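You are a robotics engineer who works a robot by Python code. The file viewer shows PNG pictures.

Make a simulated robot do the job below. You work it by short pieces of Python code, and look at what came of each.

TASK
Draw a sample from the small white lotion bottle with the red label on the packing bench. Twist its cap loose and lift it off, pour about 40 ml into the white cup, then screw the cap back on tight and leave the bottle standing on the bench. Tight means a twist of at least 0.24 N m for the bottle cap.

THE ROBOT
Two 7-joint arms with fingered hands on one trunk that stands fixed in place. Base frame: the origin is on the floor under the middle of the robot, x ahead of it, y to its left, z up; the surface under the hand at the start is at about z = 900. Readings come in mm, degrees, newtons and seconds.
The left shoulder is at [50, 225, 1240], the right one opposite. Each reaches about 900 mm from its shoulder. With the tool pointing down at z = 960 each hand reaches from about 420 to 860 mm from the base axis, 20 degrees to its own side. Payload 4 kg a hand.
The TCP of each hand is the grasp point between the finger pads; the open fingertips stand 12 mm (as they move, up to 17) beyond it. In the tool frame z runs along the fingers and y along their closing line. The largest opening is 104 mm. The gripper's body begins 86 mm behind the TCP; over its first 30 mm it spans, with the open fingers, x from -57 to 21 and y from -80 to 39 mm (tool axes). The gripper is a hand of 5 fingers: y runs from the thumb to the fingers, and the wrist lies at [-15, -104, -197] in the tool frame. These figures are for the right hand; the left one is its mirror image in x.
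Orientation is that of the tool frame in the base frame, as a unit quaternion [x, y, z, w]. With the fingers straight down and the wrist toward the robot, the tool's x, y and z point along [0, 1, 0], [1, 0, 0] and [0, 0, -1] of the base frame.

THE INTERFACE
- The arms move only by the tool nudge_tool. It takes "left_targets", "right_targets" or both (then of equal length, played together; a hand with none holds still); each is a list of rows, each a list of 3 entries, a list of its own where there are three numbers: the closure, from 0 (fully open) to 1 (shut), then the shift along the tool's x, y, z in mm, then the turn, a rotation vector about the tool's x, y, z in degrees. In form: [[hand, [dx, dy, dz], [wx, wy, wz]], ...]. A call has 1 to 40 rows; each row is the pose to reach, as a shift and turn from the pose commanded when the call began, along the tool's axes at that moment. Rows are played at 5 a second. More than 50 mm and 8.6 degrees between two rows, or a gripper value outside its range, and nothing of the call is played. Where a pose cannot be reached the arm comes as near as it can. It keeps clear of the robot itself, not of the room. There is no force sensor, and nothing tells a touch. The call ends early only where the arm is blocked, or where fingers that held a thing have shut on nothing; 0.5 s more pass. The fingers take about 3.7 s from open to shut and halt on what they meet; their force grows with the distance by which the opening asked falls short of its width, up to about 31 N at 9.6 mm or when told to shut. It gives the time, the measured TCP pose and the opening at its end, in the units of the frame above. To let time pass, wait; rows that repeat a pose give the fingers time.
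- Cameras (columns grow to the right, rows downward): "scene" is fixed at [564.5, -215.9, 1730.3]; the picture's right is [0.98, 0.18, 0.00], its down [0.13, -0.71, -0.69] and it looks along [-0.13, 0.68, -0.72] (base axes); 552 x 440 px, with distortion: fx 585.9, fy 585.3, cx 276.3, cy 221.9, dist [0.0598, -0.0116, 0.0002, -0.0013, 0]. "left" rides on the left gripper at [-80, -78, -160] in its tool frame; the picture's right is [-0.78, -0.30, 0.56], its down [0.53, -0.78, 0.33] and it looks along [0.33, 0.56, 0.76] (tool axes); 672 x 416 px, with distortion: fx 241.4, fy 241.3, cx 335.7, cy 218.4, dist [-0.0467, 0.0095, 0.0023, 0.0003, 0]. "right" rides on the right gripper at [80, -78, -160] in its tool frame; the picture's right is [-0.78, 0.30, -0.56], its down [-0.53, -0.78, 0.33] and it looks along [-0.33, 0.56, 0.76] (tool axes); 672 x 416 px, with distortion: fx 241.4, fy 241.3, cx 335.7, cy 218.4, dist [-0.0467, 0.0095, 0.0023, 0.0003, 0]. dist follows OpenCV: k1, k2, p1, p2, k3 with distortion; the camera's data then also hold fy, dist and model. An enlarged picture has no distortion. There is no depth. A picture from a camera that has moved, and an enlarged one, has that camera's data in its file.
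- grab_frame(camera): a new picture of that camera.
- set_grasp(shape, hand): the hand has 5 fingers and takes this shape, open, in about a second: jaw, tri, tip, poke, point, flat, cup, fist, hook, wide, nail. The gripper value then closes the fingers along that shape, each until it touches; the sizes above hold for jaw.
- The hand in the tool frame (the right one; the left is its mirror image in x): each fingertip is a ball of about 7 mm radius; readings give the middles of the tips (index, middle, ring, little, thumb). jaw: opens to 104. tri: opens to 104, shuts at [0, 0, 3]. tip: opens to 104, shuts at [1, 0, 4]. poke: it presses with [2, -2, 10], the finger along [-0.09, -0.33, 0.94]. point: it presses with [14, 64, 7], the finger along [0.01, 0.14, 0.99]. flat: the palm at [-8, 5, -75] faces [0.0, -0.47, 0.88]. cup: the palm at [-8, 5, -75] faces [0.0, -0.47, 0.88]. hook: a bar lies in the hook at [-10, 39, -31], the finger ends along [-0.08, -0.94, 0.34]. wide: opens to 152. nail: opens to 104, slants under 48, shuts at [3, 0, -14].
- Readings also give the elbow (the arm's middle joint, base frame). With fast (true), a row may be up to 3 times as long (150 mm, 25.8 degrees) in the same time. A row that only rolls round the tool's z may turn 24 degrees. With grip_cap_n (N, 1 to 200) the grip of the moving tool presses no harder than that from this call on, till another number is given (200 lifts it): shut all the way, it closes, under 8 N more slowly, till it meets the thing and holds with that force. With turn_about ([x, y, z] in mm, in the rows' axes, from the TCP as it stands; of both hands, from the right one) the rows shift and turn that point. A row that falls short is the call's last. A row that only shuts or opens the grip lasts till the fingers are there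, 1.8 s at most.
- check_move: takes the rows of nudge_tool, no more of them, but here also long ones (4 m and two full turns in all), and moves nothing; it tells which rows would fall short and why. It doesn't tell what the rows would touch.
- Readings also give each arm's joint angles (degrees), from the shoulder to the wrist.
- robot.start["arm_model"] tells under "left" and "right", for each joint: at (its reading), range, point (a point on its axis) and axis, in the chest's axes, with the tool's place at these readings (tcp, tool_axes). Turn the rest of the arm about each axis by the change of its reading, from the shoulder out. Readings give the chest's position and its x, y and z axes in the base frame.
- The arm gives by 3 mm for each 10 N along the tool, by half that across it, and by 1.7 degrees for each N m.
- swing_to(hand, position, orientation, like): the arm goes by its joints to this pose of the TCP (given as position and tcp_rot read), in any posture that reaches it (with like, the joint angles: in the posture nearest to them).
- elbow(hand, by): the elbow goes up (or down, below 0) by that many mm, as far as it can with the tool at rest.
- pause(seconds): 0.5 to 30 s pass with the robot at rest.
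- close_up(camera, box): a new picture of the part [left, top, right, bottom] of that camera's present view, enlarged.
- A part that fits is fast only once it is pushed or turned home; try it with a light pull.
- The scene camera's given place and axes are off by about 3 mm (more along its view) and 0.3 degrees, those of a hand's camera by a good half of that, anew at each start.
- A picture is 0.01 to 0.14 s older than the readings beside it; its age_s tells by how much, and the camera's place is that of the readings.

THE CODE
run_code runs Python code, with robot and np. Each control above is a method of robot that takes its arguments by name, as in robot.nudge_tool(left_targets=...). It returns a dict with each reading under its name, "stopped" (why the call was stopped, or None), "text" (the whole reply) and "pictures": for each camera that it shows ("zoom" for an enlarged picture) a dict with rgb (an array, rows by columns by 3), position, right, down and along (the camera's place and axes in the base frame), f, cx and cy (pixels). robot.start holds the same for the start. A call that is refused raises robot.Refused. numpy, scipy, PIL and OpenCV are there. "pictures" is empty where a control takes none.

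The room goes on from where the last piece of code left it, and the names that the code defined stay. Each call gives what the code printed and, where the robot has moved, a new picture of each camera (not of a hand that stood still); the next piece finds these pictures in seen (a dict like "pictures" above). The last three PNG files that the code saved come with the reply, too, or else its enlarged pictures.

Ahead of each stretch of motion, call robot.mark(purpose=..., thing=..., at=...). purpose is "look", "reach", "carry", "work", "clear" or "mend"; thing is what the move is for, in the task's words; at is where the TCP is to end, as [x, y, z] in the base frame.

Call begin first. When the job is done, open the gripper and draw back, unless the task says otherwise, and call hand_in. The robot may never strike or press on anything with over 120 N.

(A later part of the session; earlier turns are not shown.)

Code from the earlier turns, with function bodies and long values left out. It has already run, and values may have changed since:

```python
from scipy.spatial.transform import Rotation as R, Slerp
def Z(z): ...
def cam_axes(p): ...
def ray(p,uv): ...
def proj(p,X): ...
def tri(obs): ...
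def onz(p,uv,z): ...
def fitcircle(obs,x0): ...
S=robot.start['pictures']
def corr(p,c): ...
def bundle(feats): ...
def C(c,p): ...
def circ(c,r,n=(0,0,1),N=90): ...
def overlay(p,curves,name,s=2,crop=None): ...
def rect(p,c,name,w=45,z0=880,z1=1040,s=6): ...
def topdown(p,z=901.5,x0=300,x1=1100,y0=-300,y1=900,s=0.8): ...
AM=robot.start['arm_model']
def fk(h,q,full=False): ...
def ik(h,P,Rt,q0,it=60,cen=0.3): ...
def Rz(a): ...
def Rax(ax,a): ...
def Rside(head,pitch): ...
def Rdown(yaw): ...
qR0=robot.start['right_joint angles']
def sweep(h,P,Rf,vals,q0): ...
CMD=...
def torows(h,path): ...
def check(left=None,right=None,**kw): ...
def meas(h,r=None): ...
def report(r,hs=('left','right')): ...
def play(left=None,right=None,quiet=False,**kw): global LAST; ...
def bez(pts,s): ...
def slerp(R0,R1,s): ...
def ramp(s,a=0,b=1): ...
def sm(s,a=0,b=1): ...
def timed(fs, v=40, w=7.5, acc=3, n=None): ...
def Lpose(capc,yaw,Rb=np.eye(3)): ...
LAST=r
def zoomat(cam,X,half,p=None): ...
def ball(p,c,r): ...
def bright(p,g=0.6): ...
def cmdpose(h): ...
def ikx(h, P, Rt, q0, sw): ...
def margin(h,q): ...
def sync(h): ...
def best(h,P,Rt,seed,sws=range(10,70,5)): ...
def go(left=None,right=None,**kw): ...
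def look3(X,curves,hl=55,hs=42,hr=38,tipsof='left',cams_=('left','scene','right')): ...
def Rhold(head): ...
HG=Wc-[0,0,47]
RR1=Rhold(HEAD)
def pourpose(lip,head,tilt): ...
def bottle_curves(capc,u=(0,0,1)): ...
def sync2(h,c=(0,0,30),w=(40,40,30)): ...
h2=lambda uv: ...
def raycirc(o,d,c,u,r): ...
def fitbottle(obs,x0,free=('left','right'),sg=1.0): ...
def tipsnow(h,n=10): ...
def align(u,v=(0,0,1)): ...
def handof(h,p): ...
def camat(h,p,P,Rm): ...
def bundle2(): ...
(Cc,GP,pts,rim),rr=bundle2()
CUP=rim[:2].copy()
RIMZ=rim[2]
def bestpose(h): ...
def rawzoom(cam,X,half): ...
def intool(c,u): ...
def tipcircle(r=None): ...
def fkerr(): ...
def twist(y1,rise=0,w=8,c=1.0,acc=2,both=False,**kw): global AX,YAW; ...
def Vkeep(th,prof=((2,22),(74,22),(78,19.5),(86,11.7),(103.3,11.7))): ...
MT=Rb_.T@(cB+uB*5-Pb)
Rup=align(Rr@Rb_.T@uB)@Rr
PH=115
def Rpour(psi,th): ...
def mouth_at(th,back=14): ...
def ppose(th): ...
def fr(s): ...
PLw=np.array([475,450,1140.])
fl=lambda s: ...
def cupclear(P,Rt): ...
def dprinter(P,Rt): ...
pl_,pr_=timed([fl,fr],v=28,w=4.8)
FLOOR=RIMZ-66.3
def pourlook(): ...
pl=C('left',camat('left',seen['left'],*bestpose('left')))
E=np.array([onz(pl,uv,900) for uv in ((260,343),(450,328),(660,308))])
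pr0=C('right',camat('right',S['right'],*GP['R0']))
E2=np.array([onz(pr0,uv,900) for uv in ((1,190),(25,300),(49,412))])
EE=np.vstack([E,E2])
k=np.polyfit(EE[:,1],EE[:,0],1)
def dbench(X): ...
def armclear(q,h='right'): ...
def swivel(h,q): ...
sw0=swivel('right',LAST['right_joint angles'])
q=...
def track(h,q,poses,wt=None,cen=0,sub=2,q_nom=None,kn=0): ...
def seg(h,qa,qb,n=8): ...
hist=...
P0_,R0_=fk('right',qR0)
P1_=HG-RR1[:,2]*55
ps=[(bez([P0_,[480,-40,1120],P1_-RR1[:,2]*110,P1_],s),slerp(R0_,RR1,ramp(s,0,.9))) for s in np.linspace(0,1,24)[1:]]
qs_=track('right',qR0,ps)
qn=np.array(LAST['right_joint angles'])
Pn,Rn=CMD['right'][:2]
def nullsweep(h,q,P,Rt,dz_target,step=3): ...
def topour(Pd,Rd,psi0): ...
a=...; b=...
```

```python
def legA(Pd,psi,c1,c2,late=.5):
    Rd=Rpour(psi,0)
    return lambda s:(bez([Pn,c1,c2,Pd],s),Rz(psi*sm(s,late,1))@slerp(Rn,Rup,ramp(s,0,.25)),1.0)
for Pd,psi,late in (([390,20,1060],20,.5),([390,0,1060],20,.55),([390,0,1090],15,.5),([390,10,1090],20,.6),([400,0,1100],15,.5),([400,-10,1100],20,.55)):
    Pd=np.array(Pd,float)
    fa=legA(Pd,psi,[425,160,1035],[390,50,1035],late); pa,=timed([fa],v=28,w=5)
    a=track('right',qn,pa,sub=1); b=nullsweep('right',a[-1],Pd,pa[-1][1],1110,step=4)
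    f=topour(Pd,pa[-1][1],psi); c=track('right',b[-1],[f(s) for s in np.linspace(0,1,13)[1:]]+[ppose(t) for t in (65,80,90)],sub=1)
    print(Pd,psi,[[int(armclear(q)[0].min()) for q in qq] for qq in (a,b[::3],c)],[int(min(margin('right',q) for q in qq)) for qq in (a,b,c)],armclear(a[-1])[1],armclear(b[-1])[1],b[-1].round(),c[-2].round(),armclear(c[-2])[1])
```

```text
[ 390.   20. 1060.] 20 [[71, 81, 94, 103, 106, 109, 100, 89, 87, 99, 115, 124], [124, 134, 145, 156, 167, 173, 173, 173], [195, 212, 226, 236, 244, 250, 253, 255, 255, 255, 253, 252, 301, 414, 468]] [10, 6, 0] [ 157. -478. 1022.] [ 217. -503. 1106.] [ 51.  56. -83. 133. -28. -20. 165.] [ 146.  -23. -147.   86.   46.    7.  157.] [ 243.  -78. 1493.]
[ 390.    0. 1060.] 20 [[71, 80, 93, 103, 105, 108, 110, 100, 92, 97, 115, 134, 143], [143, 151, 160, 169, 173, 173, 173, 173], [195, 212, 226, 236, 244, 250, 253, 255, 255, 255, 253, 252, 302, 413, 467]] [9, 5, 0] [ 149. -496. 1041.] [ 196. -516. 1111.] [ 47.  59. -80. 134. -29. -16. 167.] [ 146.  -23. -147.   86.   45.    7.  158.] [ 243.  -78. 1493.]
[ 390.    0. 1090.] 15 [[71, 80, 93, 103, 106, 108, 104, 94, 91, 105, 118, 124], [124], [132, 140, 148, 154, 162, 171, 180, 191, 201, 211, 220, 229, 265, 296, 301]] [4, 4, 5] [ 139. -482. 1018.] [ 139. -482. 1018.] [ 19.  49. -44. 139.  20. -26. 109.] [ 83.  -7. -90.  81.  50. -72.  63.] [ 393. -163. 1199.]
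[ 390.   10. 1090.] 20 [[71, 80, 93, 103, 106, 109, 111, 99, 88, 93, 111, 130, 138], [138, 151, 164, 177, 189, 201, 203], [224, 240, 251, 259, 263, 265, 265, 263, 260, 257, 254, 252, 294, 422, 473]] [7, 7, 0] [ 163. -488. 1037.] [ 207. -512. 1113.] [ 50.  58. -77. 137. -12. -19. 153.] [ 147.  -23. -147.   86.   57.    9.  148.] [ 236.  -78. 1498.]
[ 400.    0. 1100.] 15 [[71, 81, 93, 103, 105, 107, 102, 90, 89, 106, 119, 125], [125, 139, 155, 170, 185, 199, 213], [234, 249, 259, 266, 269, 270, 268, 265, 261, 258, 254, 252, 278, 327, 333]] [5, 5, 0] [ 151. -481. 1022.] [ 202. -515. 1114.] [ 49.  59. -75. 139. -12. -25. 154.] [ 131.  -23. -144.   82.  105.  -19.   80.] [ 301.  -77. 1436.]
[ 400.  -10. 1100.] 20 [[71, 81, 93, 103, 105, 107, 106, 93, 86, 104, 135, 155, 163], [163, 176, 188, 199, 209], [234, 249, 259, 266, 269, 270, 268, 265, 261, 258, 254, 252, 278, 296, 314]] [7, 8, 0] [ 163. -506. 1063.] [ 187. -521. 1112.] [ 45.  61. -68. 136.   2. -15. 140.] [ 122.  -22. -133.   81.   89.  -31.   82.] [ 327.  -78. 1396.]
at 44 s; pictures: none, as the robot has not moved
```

```python
PH=110; dP=np.array([np.cos(np.radians(PH)),np.sin(np.radians(PH)),0])
def loop(Pd,psi,late,z2):
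    Pd=np.array(Pd,float); fa=legA(Pd,psi,[420,160,1035],[Pd[0]-25,Pd[1]-5,z2],late)
    Rd=Rpour(psi,0); Md=Pd+Rd@MT
    def fb(s):
        Rt=Rpour(psi+(PH-75-psi)*s**.8,50*ramp(s,.1,1)**1.1)
        M=bez([Md,Md+[25,5,35],mouth_at(30)+[-8,-15,25],mouth_at(50)],s); return M-Rt@MT,Rt,1.0
    return lambda s: fa(2*s) if s<.5 else fb(2*s-1)
def backpath(th,Mw,psiw):
    def f(s):
        t=th*(1-s); Rt=Rpour(PH-75+(psiw-PH+75)*sm(s,.3,1),t); w=sm(s,.35,1)
        M=mouth_at(max(t,28))*(1-w)+np.array(Mw)*w; return M-Rt@MT,Rt,1.0
    return f
for args in (([400,0,1085],14,.4,1045),([400,-15,1080],12,.4,1040),([405,-20,1075],12,.45,1035),([405,-20,1075],15,.45,1035)):
    pa,=timed([loop(*args)],v=30,w=5); a=track('right',qn,pa+[ppose(t) for t in (60,70,80)],sub=1)
    pb,=timed([backpath(80,[450,190,1120],15)],v=30,w=7); b=track('right',a[-1],pb,sub=1)
    print(args,len(pa),[[int(armclear(q)[0].min()) for q in qq] for qq in (a,b)],[int(min(margin('right',q) for q in qq)) for qq in (a,b)],a[-1].round(),armclear(a[-1])[1],b[-1].round(),armclear(b[-1])[1],min(cupclear(*p[:2])[0] for p in pa+pb),min(dprinter(*p[:2]) for p in pa))
```

```text
code40:28: RuntimeWarning: invalid value encountered in arccos
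  return round(np.hypot(dr,dz).min(),1),round(np.degrees(np.arccos(u[2]))),round(np.hypot(*(M[:2]-CUP))),round(pts[:,2].min())
Traceback (most recent call last):
  File "code47", line 18, in <module>
    print(args,len(pa),[[int(armclear(q)[0].min()) for q in qq] for qq in (a,b)],[int(min(margin('right',q) for q in qq)) for qq in (a,b)],a[-1].round(),armclear(a[-1])[1],b[-1].round(),armclear(b[-1])[1],min(cupclear(*p[:2])[0] for p in pa+pb),min(dprinter(*p[:2]) for p in pa))
                                                                                                                                                                                                             ~~~^^^^^^^^^^^^^^^^^^^^^^^^^^^^^^^^^^^^
  File "code47", line 18, in <genexpr>
    print(args,len(pa),[[int(armclear(q)[0].min()) for q in qq] for qq in (a,b)],[int(min(margin('right',q) for q in qq)) for qq in (a,b)],a[-1].round(),armclear(a[-1])[1],b[-1].round(),armclear(b[-1])[1],min(cupclear(*p[:2])[0] for p in pa+pb),min(dprinter(*p[:2]) for p in pa))
                                                                                                                                                                                                                 ~~~~~~~~^^^^^^^^
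  File "code40", line 28, in cupclear
    return round(np.hypot(dr,dz).min(),1),round(np.degrees(np.arccos(u[2]))),round(np.hypot(*(M[:2]-CUP))),round(pts[:,2].min())
                                          ~~~~~^^^^^^^^^^^^^^^^^^^^^^^^^^^^^
ValueError: cannot convert float NaN to integer
at 44 s; pictures: none, as the robot has not moved
```

```python
def cupclear(P,Rt):
    u=Rt@Rup.T@[0,0,1.]; M=P+Rt@MT
    pts=np.vstack([circ(M-u*s,r_,u,36) for s,r_ in [(0,13),(8,13),(15,15),(22,20)]+[(s,23) for s in range(28,104,5)]])
    dr=np.maximum(np.hypot(*(pts[:,:2]-CUP).T)-40,0); dz=np.maximum(pts[:,2]-RIMZ,0)
    return round(float(np.hypot(dr,dz).min()),1),round(np.degrees(np.arccos(min(1,u[2])))),round(np.hypot(*(M[:2]-CUP))),round(pts[:,2].min())
for args in (([400,0,1085],14,.4,1045),([400,-15,1080],12,.4,1040),([405,-20,1075],12,.45,1035),([405,-20,1075],15,.45,1035)):
    pa,=timed([loop(*args)],v=30,w=5); a=track('right',qn,pa+[ppose(t) for t in (60,70,80)],sub=1)
    pb,=timed([backpath(80,[450,190,1120],15)],v=30,w=7); b=track('right',a[-1],pb,sub=1)
    print(args,len(pa),[[int(armclear(q)[0].min()) for q in qq] for qq in (a,b)],[int(min(margin('right',q) for q in qq)) for qq in (a,b)],a[-1].round(),armclear(a[-1])[1],b[-1].round(),armclear(b[-1])[1],min(cupclear(*p[:2])[0] for p in pa+pb),min(dprinter(*p[:2]) for p in pa))
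```

```text
([400, 0, 1085], 14, 0.4, 1045) 23 [[71, 81, 93, 104, 107, 108, 104, 99, 105, 124, 140, 151, 158, 164, 170, 177, 185, 196, 206, 217, 225, 229, 232, 257, 281, 296], [294, 291, 282, 267, 251, 235, 219, 205, 189, 170, 147, 122, 98, 81, 70, 65]] [5, 16] [ 84.  -8. -91.  82.  49. -75.  70.] [ 392. -158. 1203.] [ 35.  16. -62. 115.   2. -36. 115.] [ 252. -303.  965.] 7.0 41
([400, -15, 1080], 12, 0.4, 1040) 24 [[71, 81, 92, 103, 106, 108, 107, 105, 109, 125, 135, 149, 157, 162, 166, 171, 178, 186, 197, 207, 218, 226, 231, 233, 258, 283, 296], [294, 291, 284, 269, 253, 236, 221, 206, 190, 172, 148, 124, 99, 82, 71, 66]] [5, 16] [ 84.  -8. -91.  82.  49. -75.  70.] [ 392. -158. 1205.] [ 35.  16. -62. 115.   2. -36. 116.] [ 253. -304.  966.] 7.0 41
([405, -20, 1075], 12, 0.45, 1035) 24 [[71, 81, 92, 102, 105, 107, 108, 107, 110, 128, 140, 154, 162, 167, 171, 176, 183, 191, 201, 212, 223, 231, 236, 238, 264, 285, 296], [294, 291, 285, 274, 258, 241, 226, 211, 195, 176, 152, 128, 103, 85, 74, 68]] [6, 16] [ 85.  -8. -92.  82.  50. -74.  71.] [ 393. -158. 1210.] [ 36.  16. -63. 115.   2. -36. 117.] [ 256. -306.  968.] 7.0 41
([405, -20, 1075], 15, 0.45, 1035) 24 [[71, 81, 92, 102, 105, 107, 107, 105, 109, 130, 153, 168, 177, 181, 185, 189, 195, 203, 213, 223, 234, 242, 247, 249, 270, 285, 296], [294, 291, 285, 276, 265, 252, 237, 222, 205, 186, 161, 136, 110, 91, 80, 74]] [6, 16] [ 87.  -8. -94.  82.  52. -72.  72.] [ 393. -157. 1220.] [ 37.  17. -64. 115.   0. -36. 120.] [ 262. -310.  974.] 7.0 41
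at 44 s; pictures: none, as the robot has not moved
```

```python
fr=loop([405,-20,1075],15,.45,1035)
PL0,RL0,_=CMD['left']
fl=lambda s:(PL0+(PLw-PL0)*sm(s,0,.5),slerp(RL0,Rdown(0),sm(s,0,.5)),1.0)
pl_,pr_=timed([fl,fr],v=26,w=4.5)
a=track('right',qn,pr_); print(len(pr_),[int(armclear(q)[0].min()) for q in a]); print([cupclear(*p[:2]) for p in pr_[-12:]])
robot.mark(purpose='mend',thing='lotion bottle',at=pr_[-1][0].tolist())
r=go(left=pl_,right=pr_); TH=50
if r and not r['stopped']: fkerr(); o=pourlook()
```

```text
27 [70, 79, 90, 101, 104, 106, 108, 107, 105, 107, 123, 146, 161, 172, 178, 181, 183, 187, 192, 198, 206, 215, 224, 234, 240, 245, 247]
[(192.5, 13, 226, 1018), (170.7, 17, 200, 1011), (148.3, 20, 173, 1003), (125.5, 24, 147, 995), (102.3, 27, 121, 987), (79.1, 31, 96, 978), (56.4, 35, 71, 968), (37.0, 39, 50, 959), (21.6, 44, 34, 950), (13.0, 47, 26, 945), (8.9, 49, 23, 941), (7.0, 50, 22, 940)]
t 50.3 stopped None
left pos [ 474.8  449.3 1139.3] err [-0.2 -0.7 -0.7] rot err [-0.32  0.    0.16] gap 23.2
   tips [[-8.5, 16.7, 4.0], [7.8, 17.0, 3.1], [25.5, -5.1, -65.1], [37.3, -5.9, -69.2], [-0.4, -21.1, 3.2]] 
   q [-3.2, 91.2, 19.1, 112.3, 82.7, -70.1, 24.4] elbow [73.2, 573.5, 1254.4]
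right pos [505.  230.7 993.2] err [ 2.16 -0.56  1.49] rot err [ 0.25 -0.19 -0.44] gap 33.9
   tips [[4.8, 26.0, 3.8], [-11.5, 25.4, 4.7], [-26.9, 22.0, -0.7], [-42.7, 20.3, -12.1], [0.9, -28.0, 3.6]] 
   q [74.0, 5.8, -85.9, 89.8, 47.4, -50.8, 78.0] elbow [390.7, -241.6, 1145.4]
left fk err [-0.02  0.25 -0.89] [-0.27 -0.01  0.1 ]
right fk err [ 1.71 -1.02  1.4 ] [ 0.16 -0.14 -0.29]
at 51 s; pictures: scene, right, left, a.png, b.png, c.png
```

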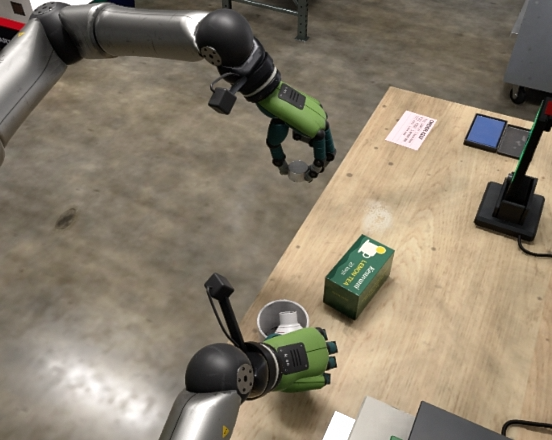

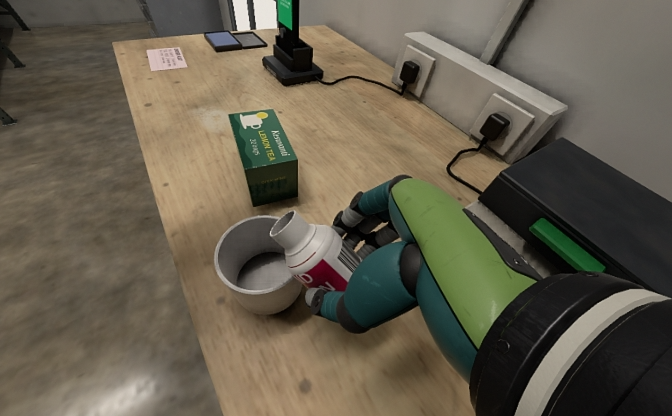

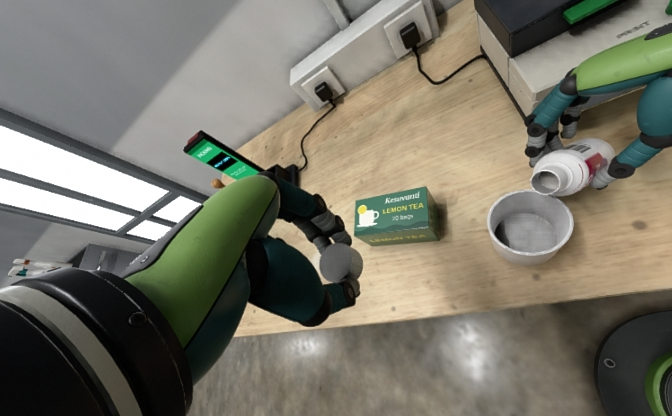

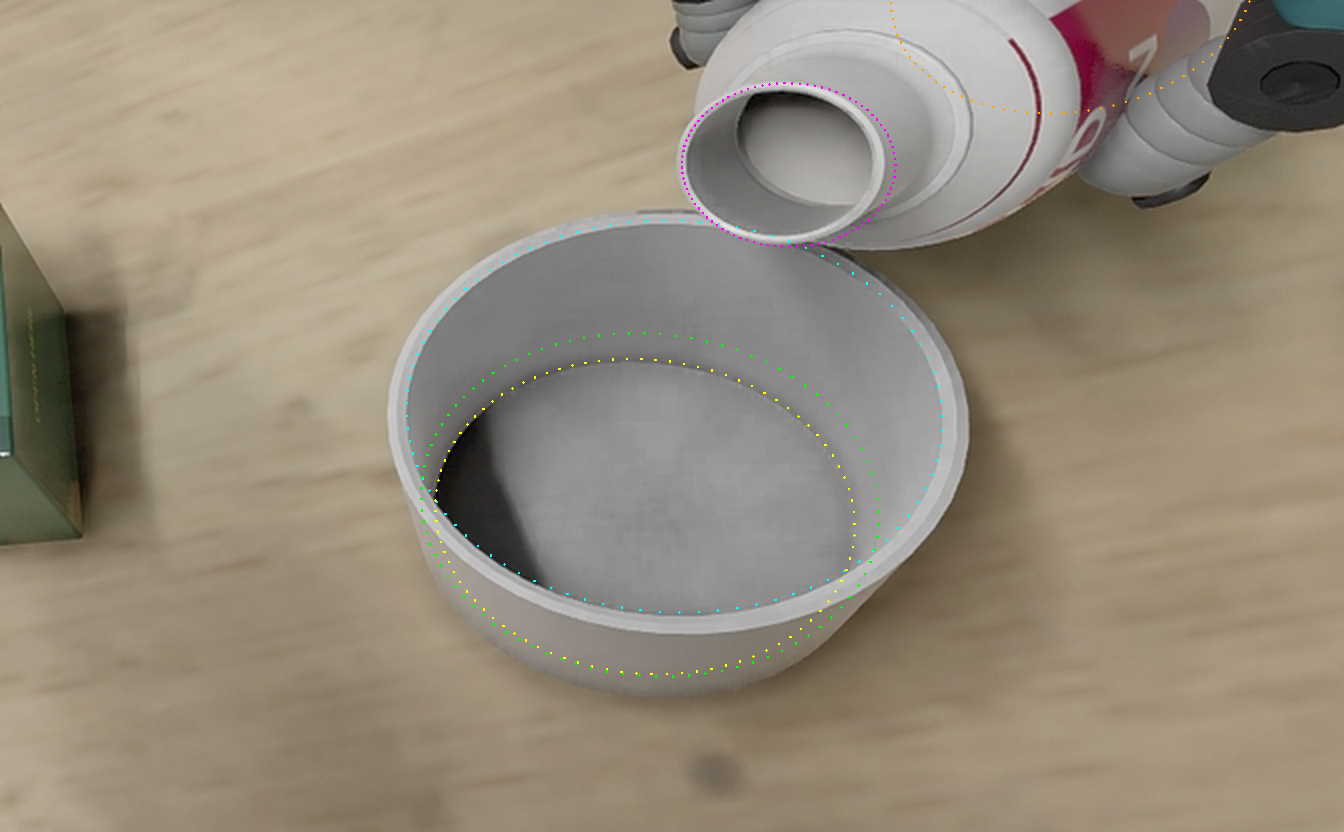

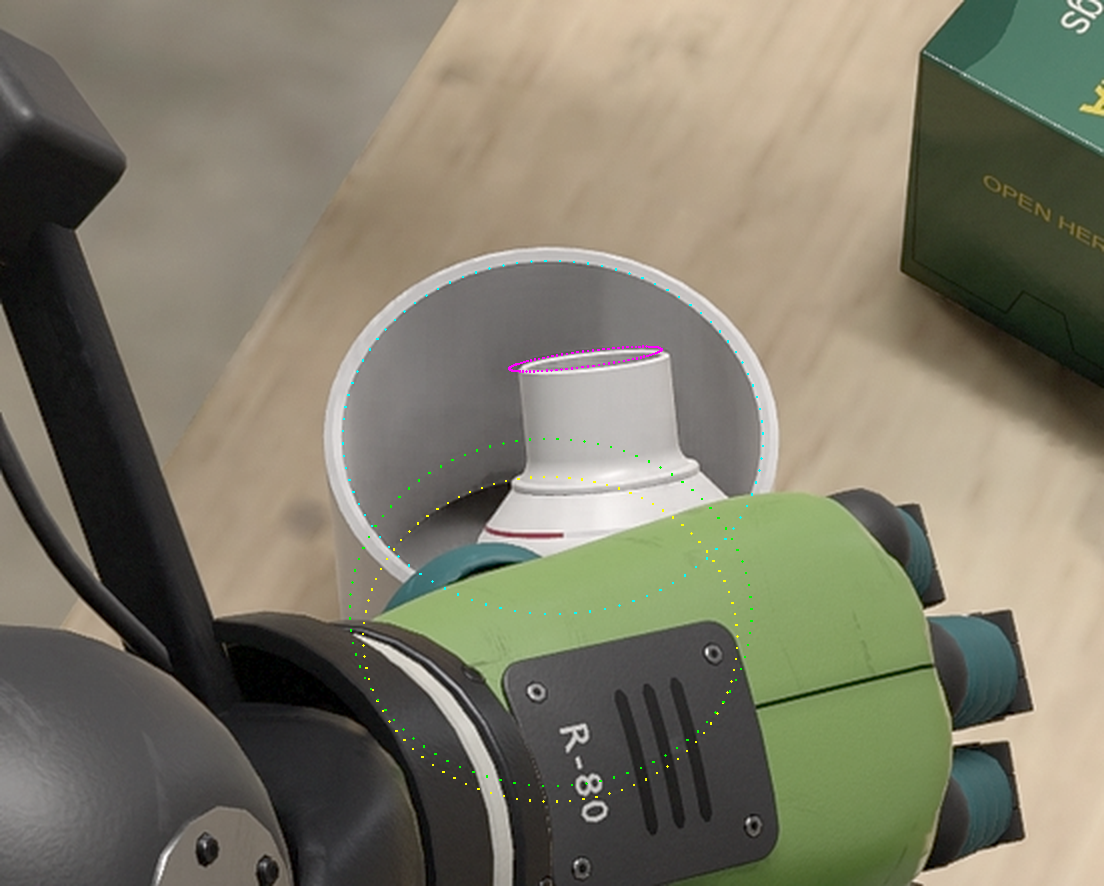

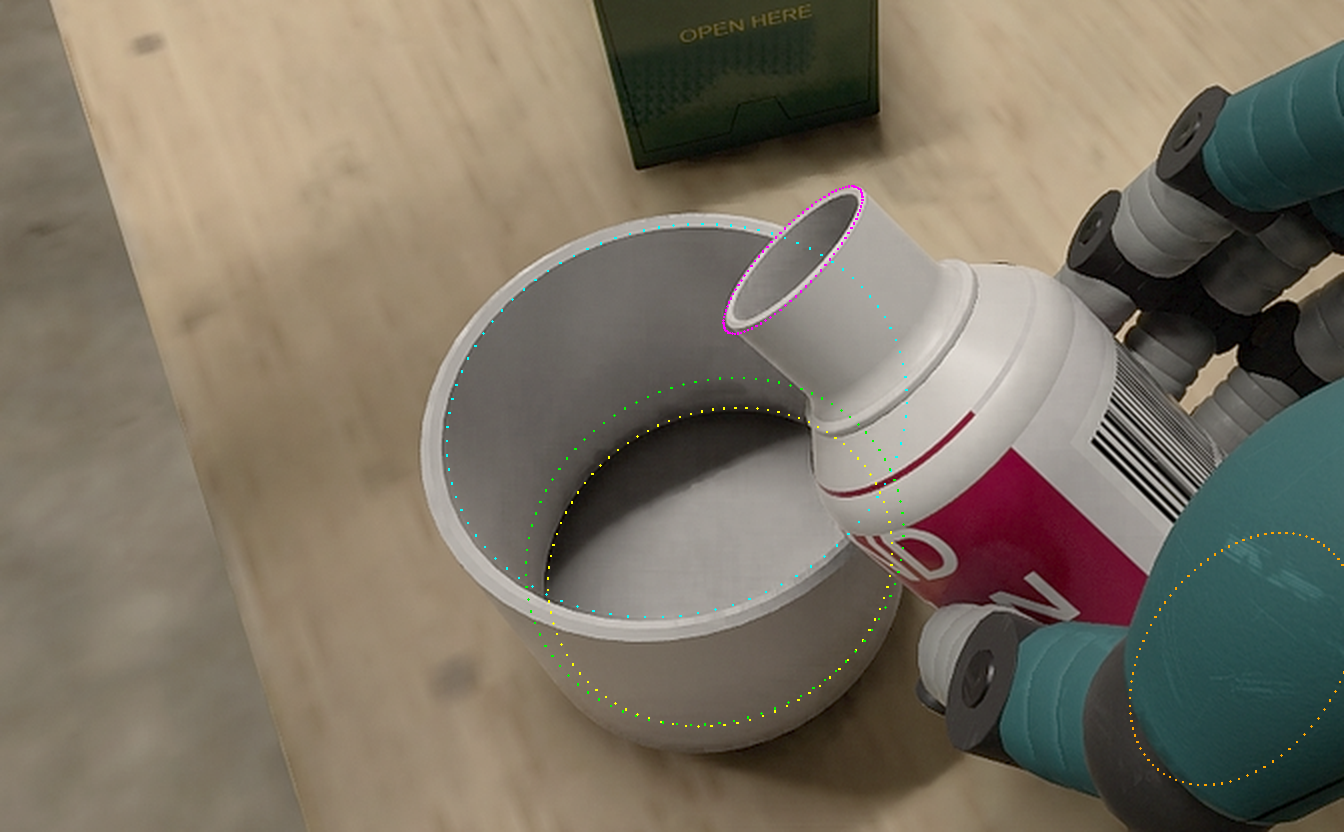

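```python
EMPTY=dict(o)
CMD['right'][0]=CMD['right'][0]+[1.6,-.8,1.2]; CMD['right'][1]=R.from_rotvec(np.radians([.18,-.15,-.3])).as_matrix()@CMD['right'][1]
def tilt(t1,w=2.0,acc=1):
    global TH
    t0=TH; path,=timed([lambda s:ppose(t0+(t1-t0)*s)],w=w,acc=acc)
    robot.mark(purpose='work',thing='lotion bottle over the white cup',at=path[-1][0].tolist())
    r=go(right=path)
    if r: TH=t1
    return r
def pourlook(ov=True):
    P,Rt=bestpose('right'); u=Rt@Rup.T@[0,0,1.]; M=P+Rt@MT
    cv=[circ([*CUP,RIMZ],37,N=40),circ([*CUP,FLOOR],34.7,N=30),circ([*CUP,FLOOR+9.4],37,N=30),circ(M,12.7,u,N=20)]
    return look3([*CUP,955],cv if ov else [],hl=55,hs=45,hr=70,tipsof=None)
r=tilt(68,w=2.2); o=pourlook()
```

```text
t 53.1 stopped None
right pos [503.8 226.7 994.5] err [-0.56 -0.39  0.39] rot err [-0.12  0.21  0.17] gap 33.9
   tips [[4.8, 26.0, 3.8], [-11.5, 25.4, 4.7], [-26.9, 22.0, -0.7], [-42.7, 20.3, -12.1], [2.5, -28.0, 3.0]] 
   q [81.9, -1.4, -90.6, 86.3, 49.8, -64.5, 74.5] elbow [394.6, -197.0, 1189.7]
at 54 s; pictures: scene, right, a.png, b.png, c.png
```

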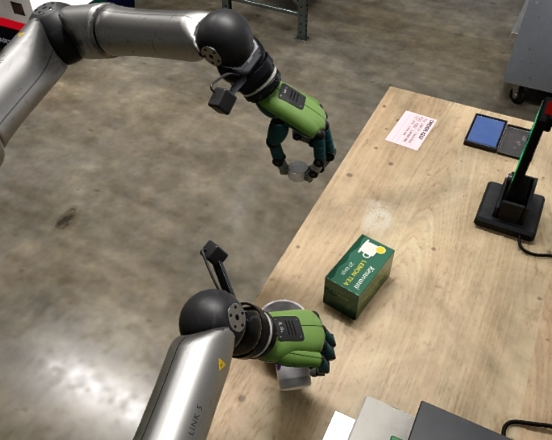

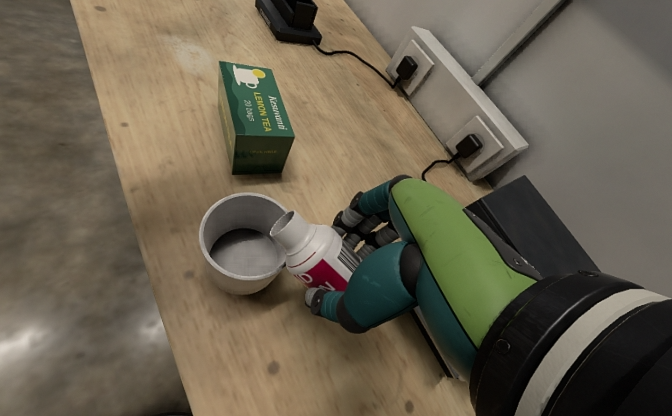

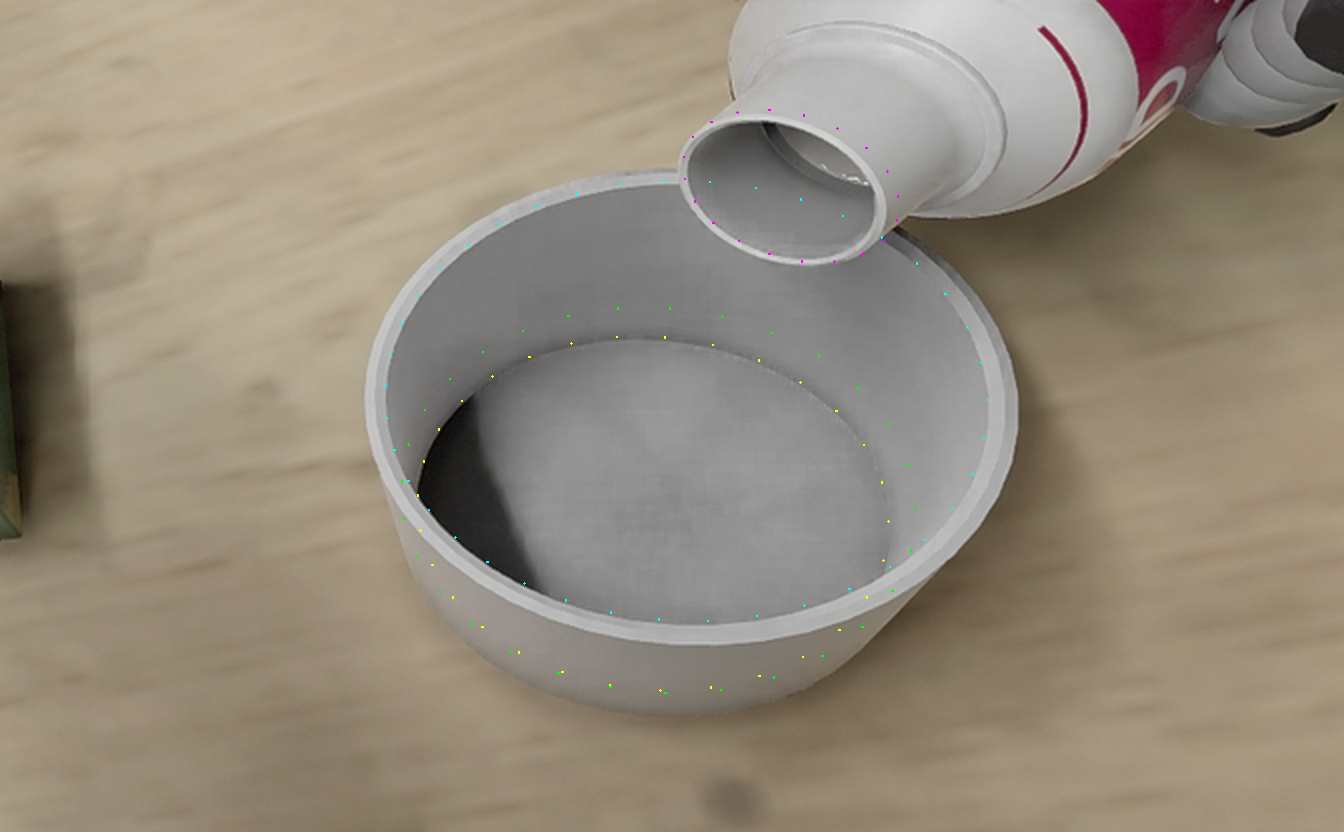

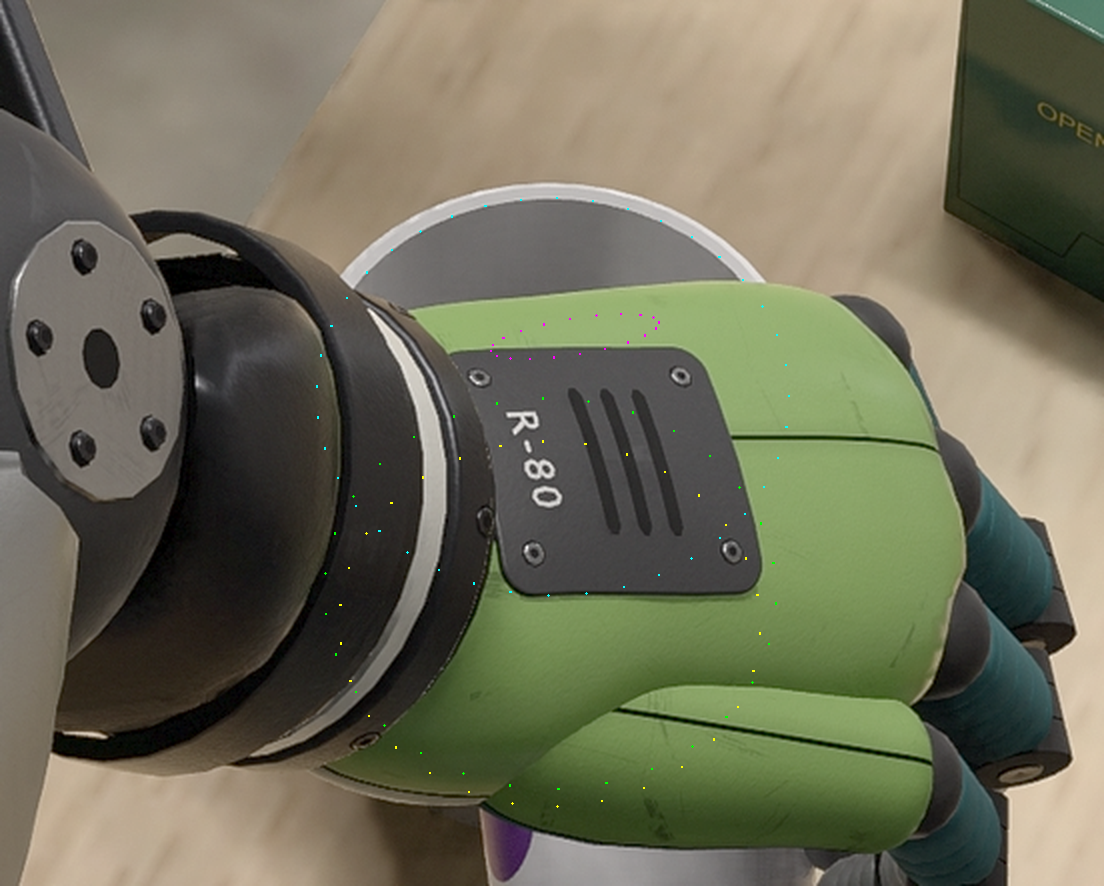

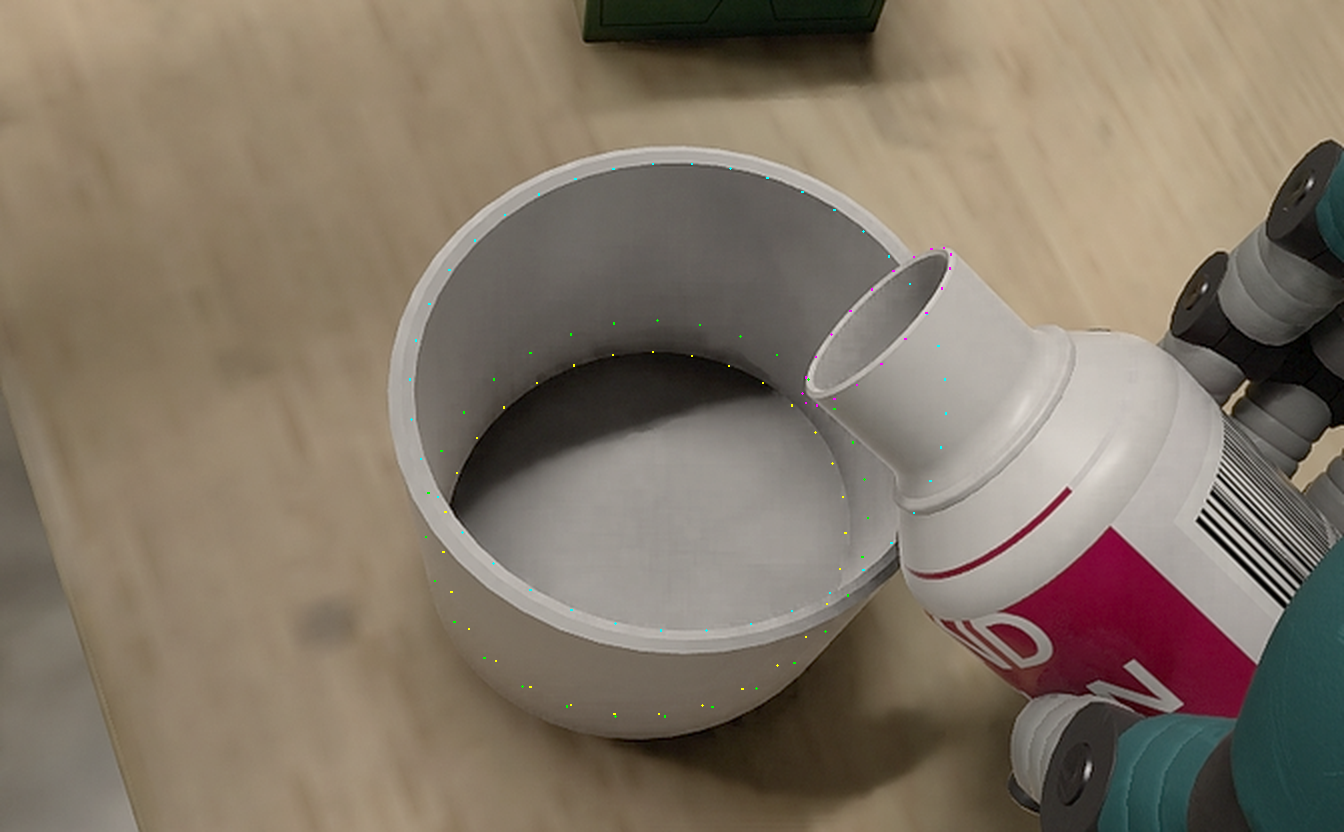

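```python
EMPTY=dict(o)
def pourlook(ov=True):
    P,Rt=bestpose('right'); u=Rt@Rup.T@[0,0,1.]; M=P+Rt@MT
    cv=[circ([*CUP,RIMZ],37,N=40),circ([*CUP,FLOOR],34.7,N=30),circ([*CUP,FLOOR+9.4],37,N=30),circ(M,12.7,u,N=20)]
    return look3([*CUP,955],cv if ov else [],hl=55,hs=45,hr=70,tipsof=None,cams_=('left','right'))
r=tilt(78,w=1.5); o=pourlook()
```

```text
t 55.5 stopped None
right pos [505.8 227.8 997.7] err [ 1.36  0.94 -0.13] rot err [-0.02 -0.22  0.23] gap 33.9
   tips [[4.8, 26.0, 3.8], [-11.5, 25.4, 4.7], [-26.9, 22.0, -0.7], [-42.7, 20.3, -12.1], [2.5, -28.0, 3.0]] 
   q [85.4, -6.7, -92.8, 82.7, 50.8, -71.8, 71.8] elbow [394.3, -164.1, 1212.0]
at 56 s; pictures: scene, right, a.png, c.png
```

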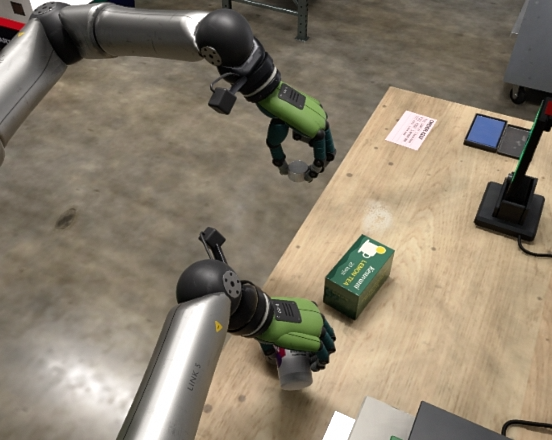

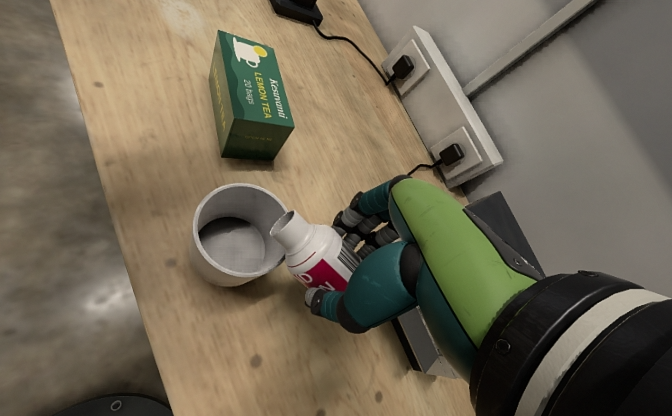

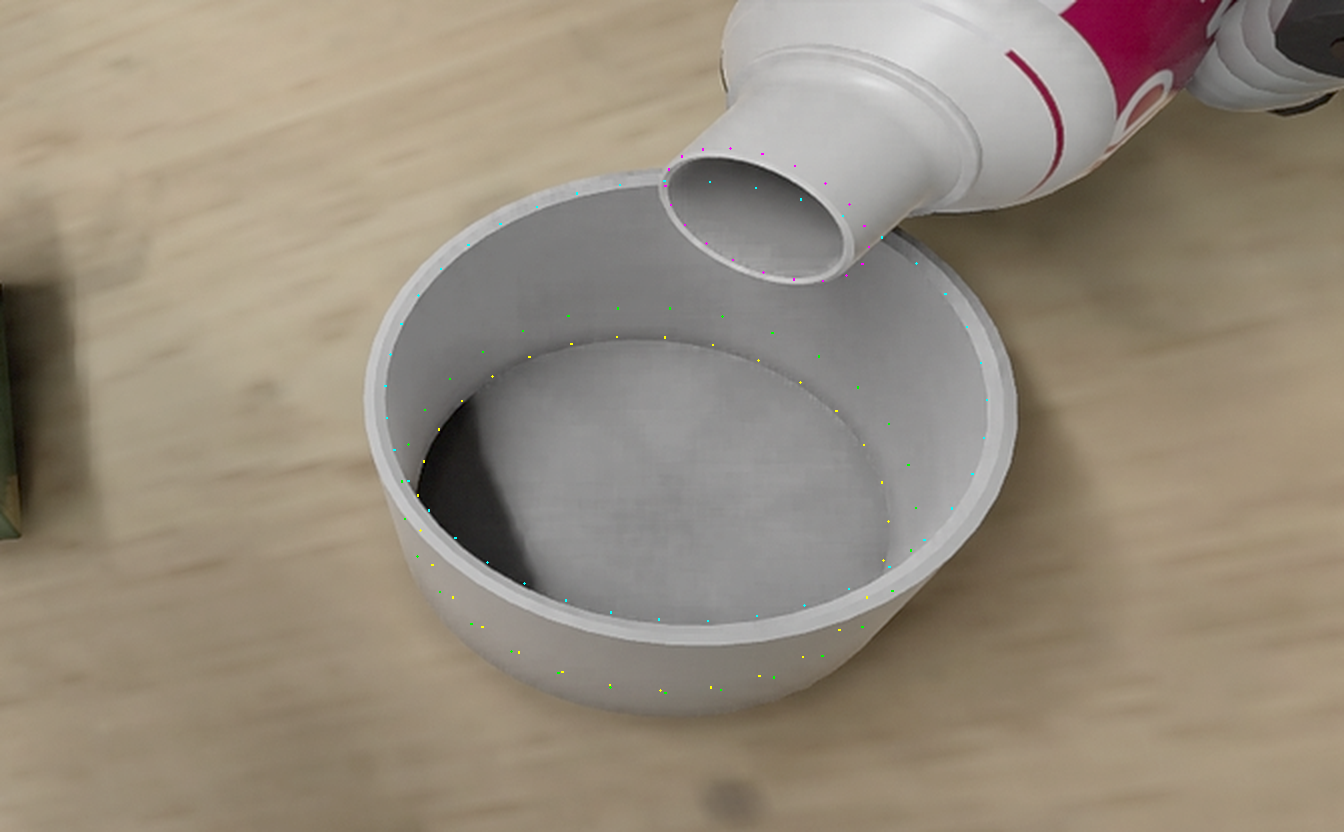

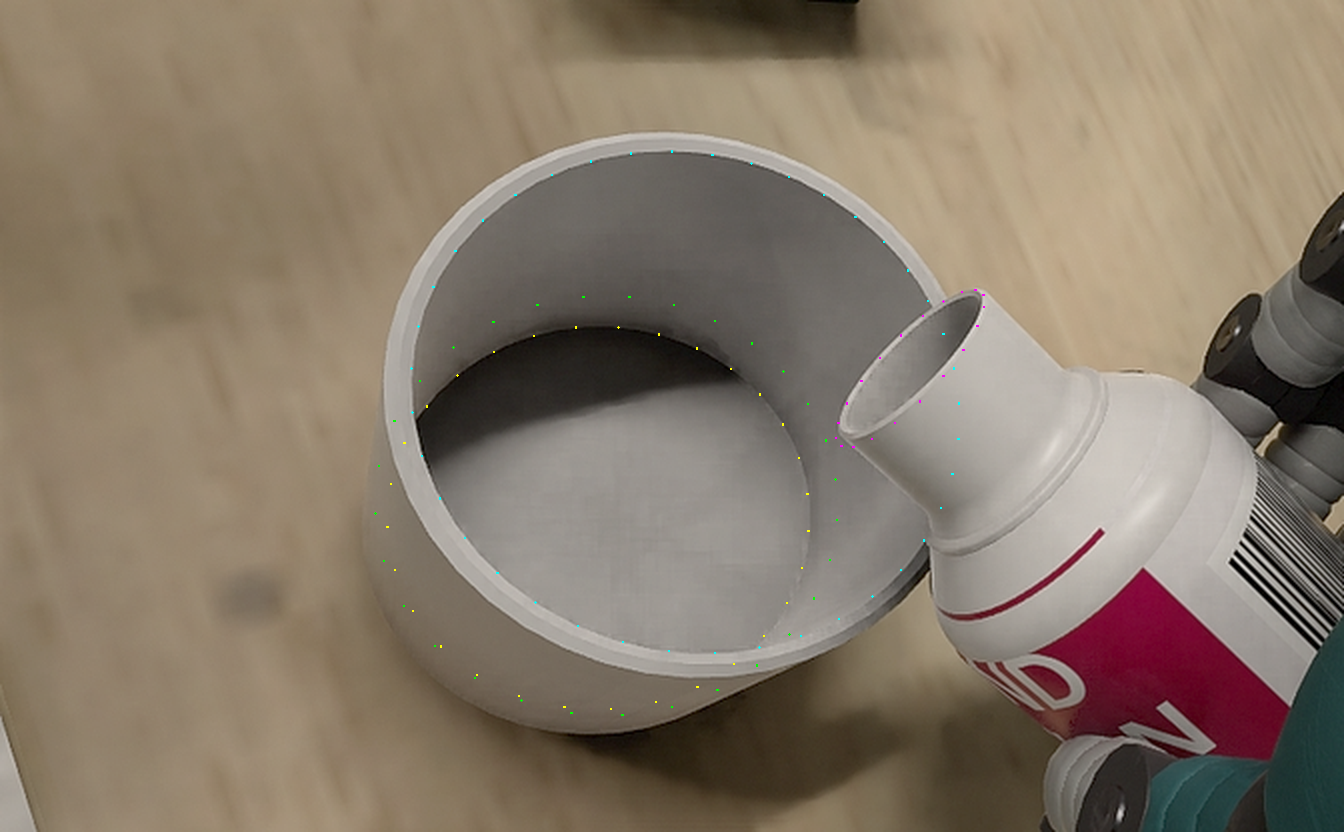

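```python
EMPTY=dict(o)
print(check(right=[ppose(t) for t in (85,90,95,100,105,110)])['text'])
r=tilt(83,w=1.3); o=pourlook()
```

```text
right hand would fall short: row 6 (row 6: the arm would meet the robot's body; short by 3.0 mm and 5.0 degrees; no clear posture reaches the last pose from here; it does with the tool turned by [14.0, 6.0, -1.0] degrees about the base axes)
right fingertips at the last pose, as now bent (base frame): [[523.0, 249.0, 1005.0], [528.0, 236.0, 1013.0], [531.0, 224.0, 1024.0], [532.0, 218.0, 1042.0], [475.0, 225.0, 1009.0]]
t 57.3 stopped None
right pos [503.7 228.1 999.7] err [-0.57  0.78 -0.26] rot err [-0.1  -0.21  0.17] gap 33.9
   tips [[4.8, 26.0, 3.8], [-11.5, 25.4, 4.7], [-26.9, 22.0, -0.7], [-42.7, 20.3, -12.1], [2.5, -28.0, 3.0]] 
   q [85.1, -9.4, -91.7, 80.8, 49.4, -76.9, 68.9] elbow [392.3, -149.6, 1209.5]
at 57 s; pictures: scene, right, a.png, c.png
```

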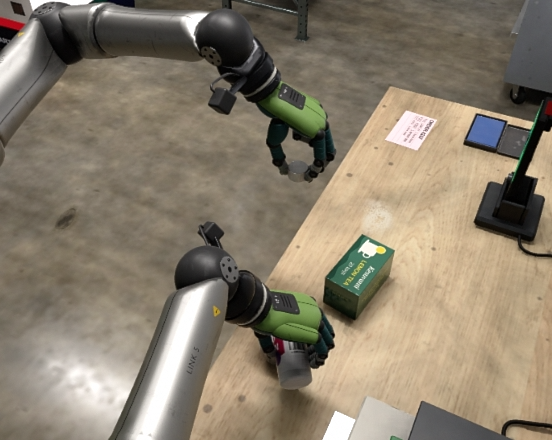

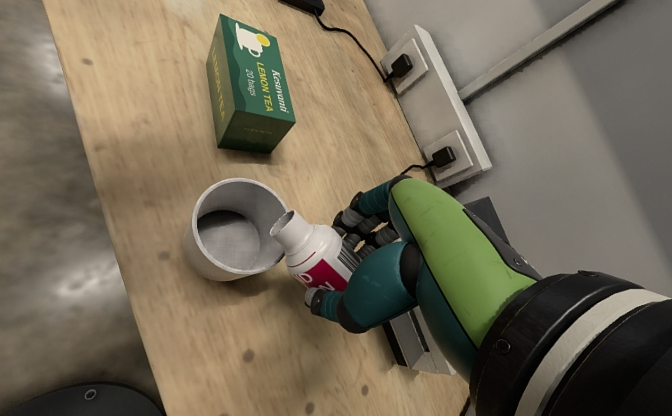

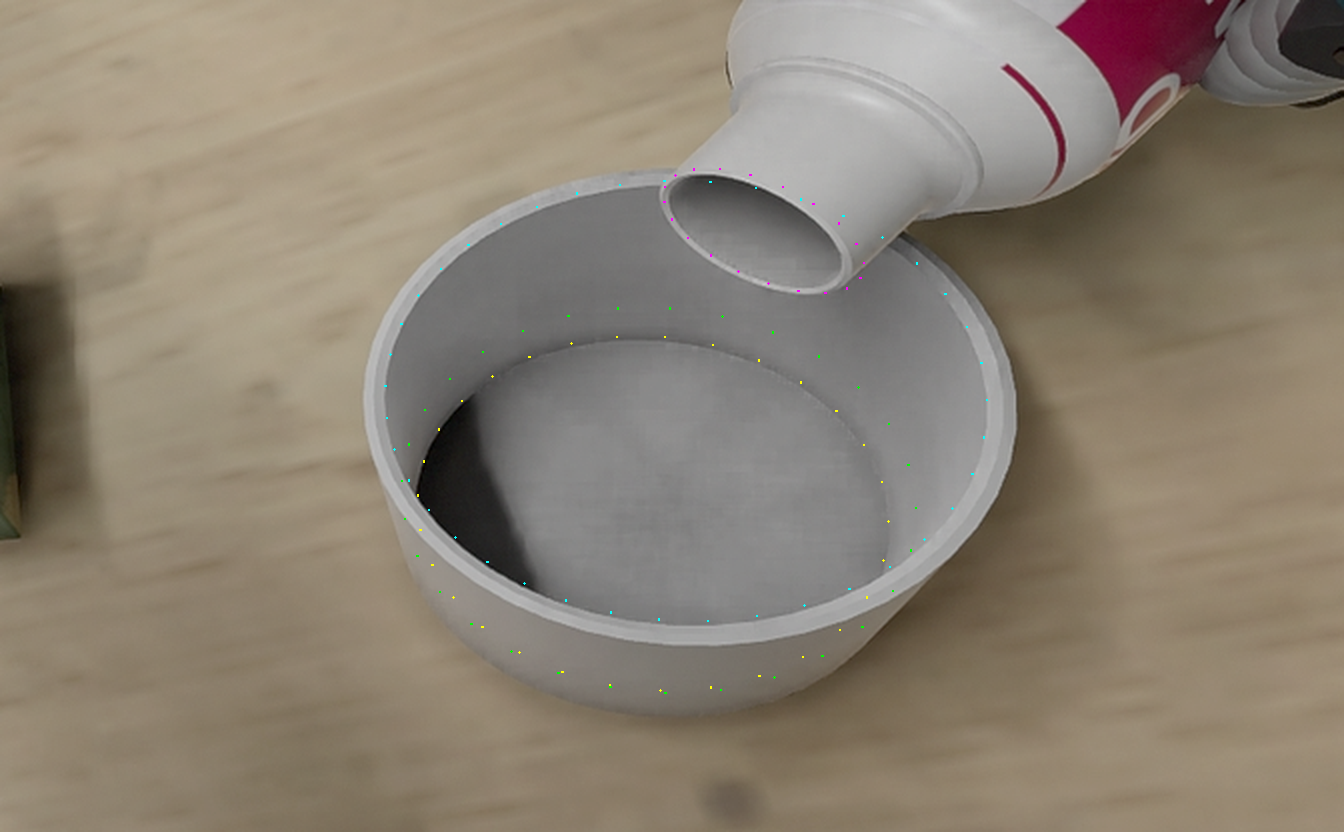

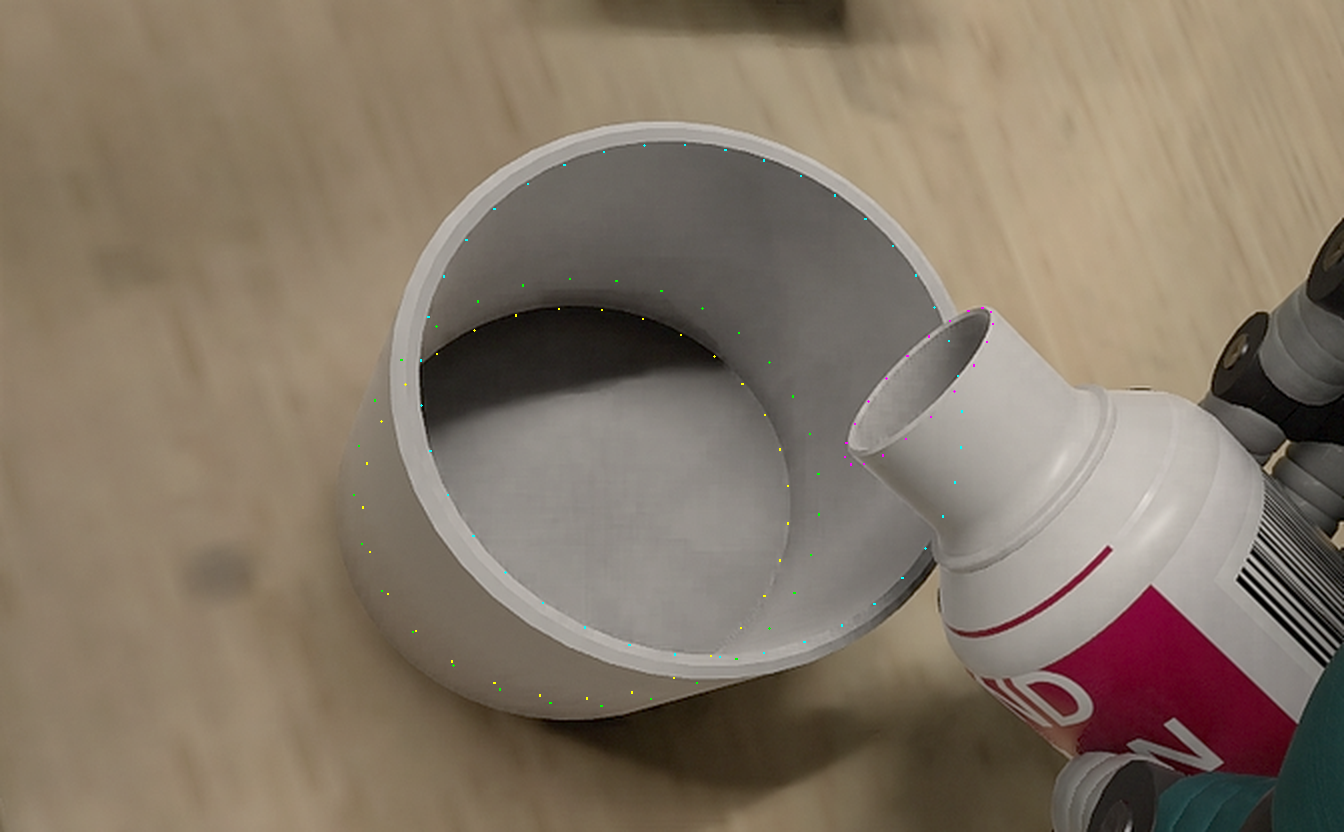

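```python
EMPTY=dict(o)
r=tilt(87,w=1.0); o=pourlook()
```

```text
t 58.8 stopped None
right pos [ 502.8  227.3 1000.5] err [-1.24 -0.66 -1.22] rot err [-0.17  0.08  0.18] gap 33.9
   tips [[4.8, 26.0, 3.8], [-11.5, 25.4, 4.7], [-26.9, 22.0, -0.7], [-42.7, 20.3, -12.1], [2.5, -28.0, 3.0]] 
   q [86.1, -11.7, -92.6, 78.6, 50.0, -79.5, 67.4] elbow [390.8, -138.2, 1212.8]
at 59 s; pictures: scene, right, a.png, c.png
```

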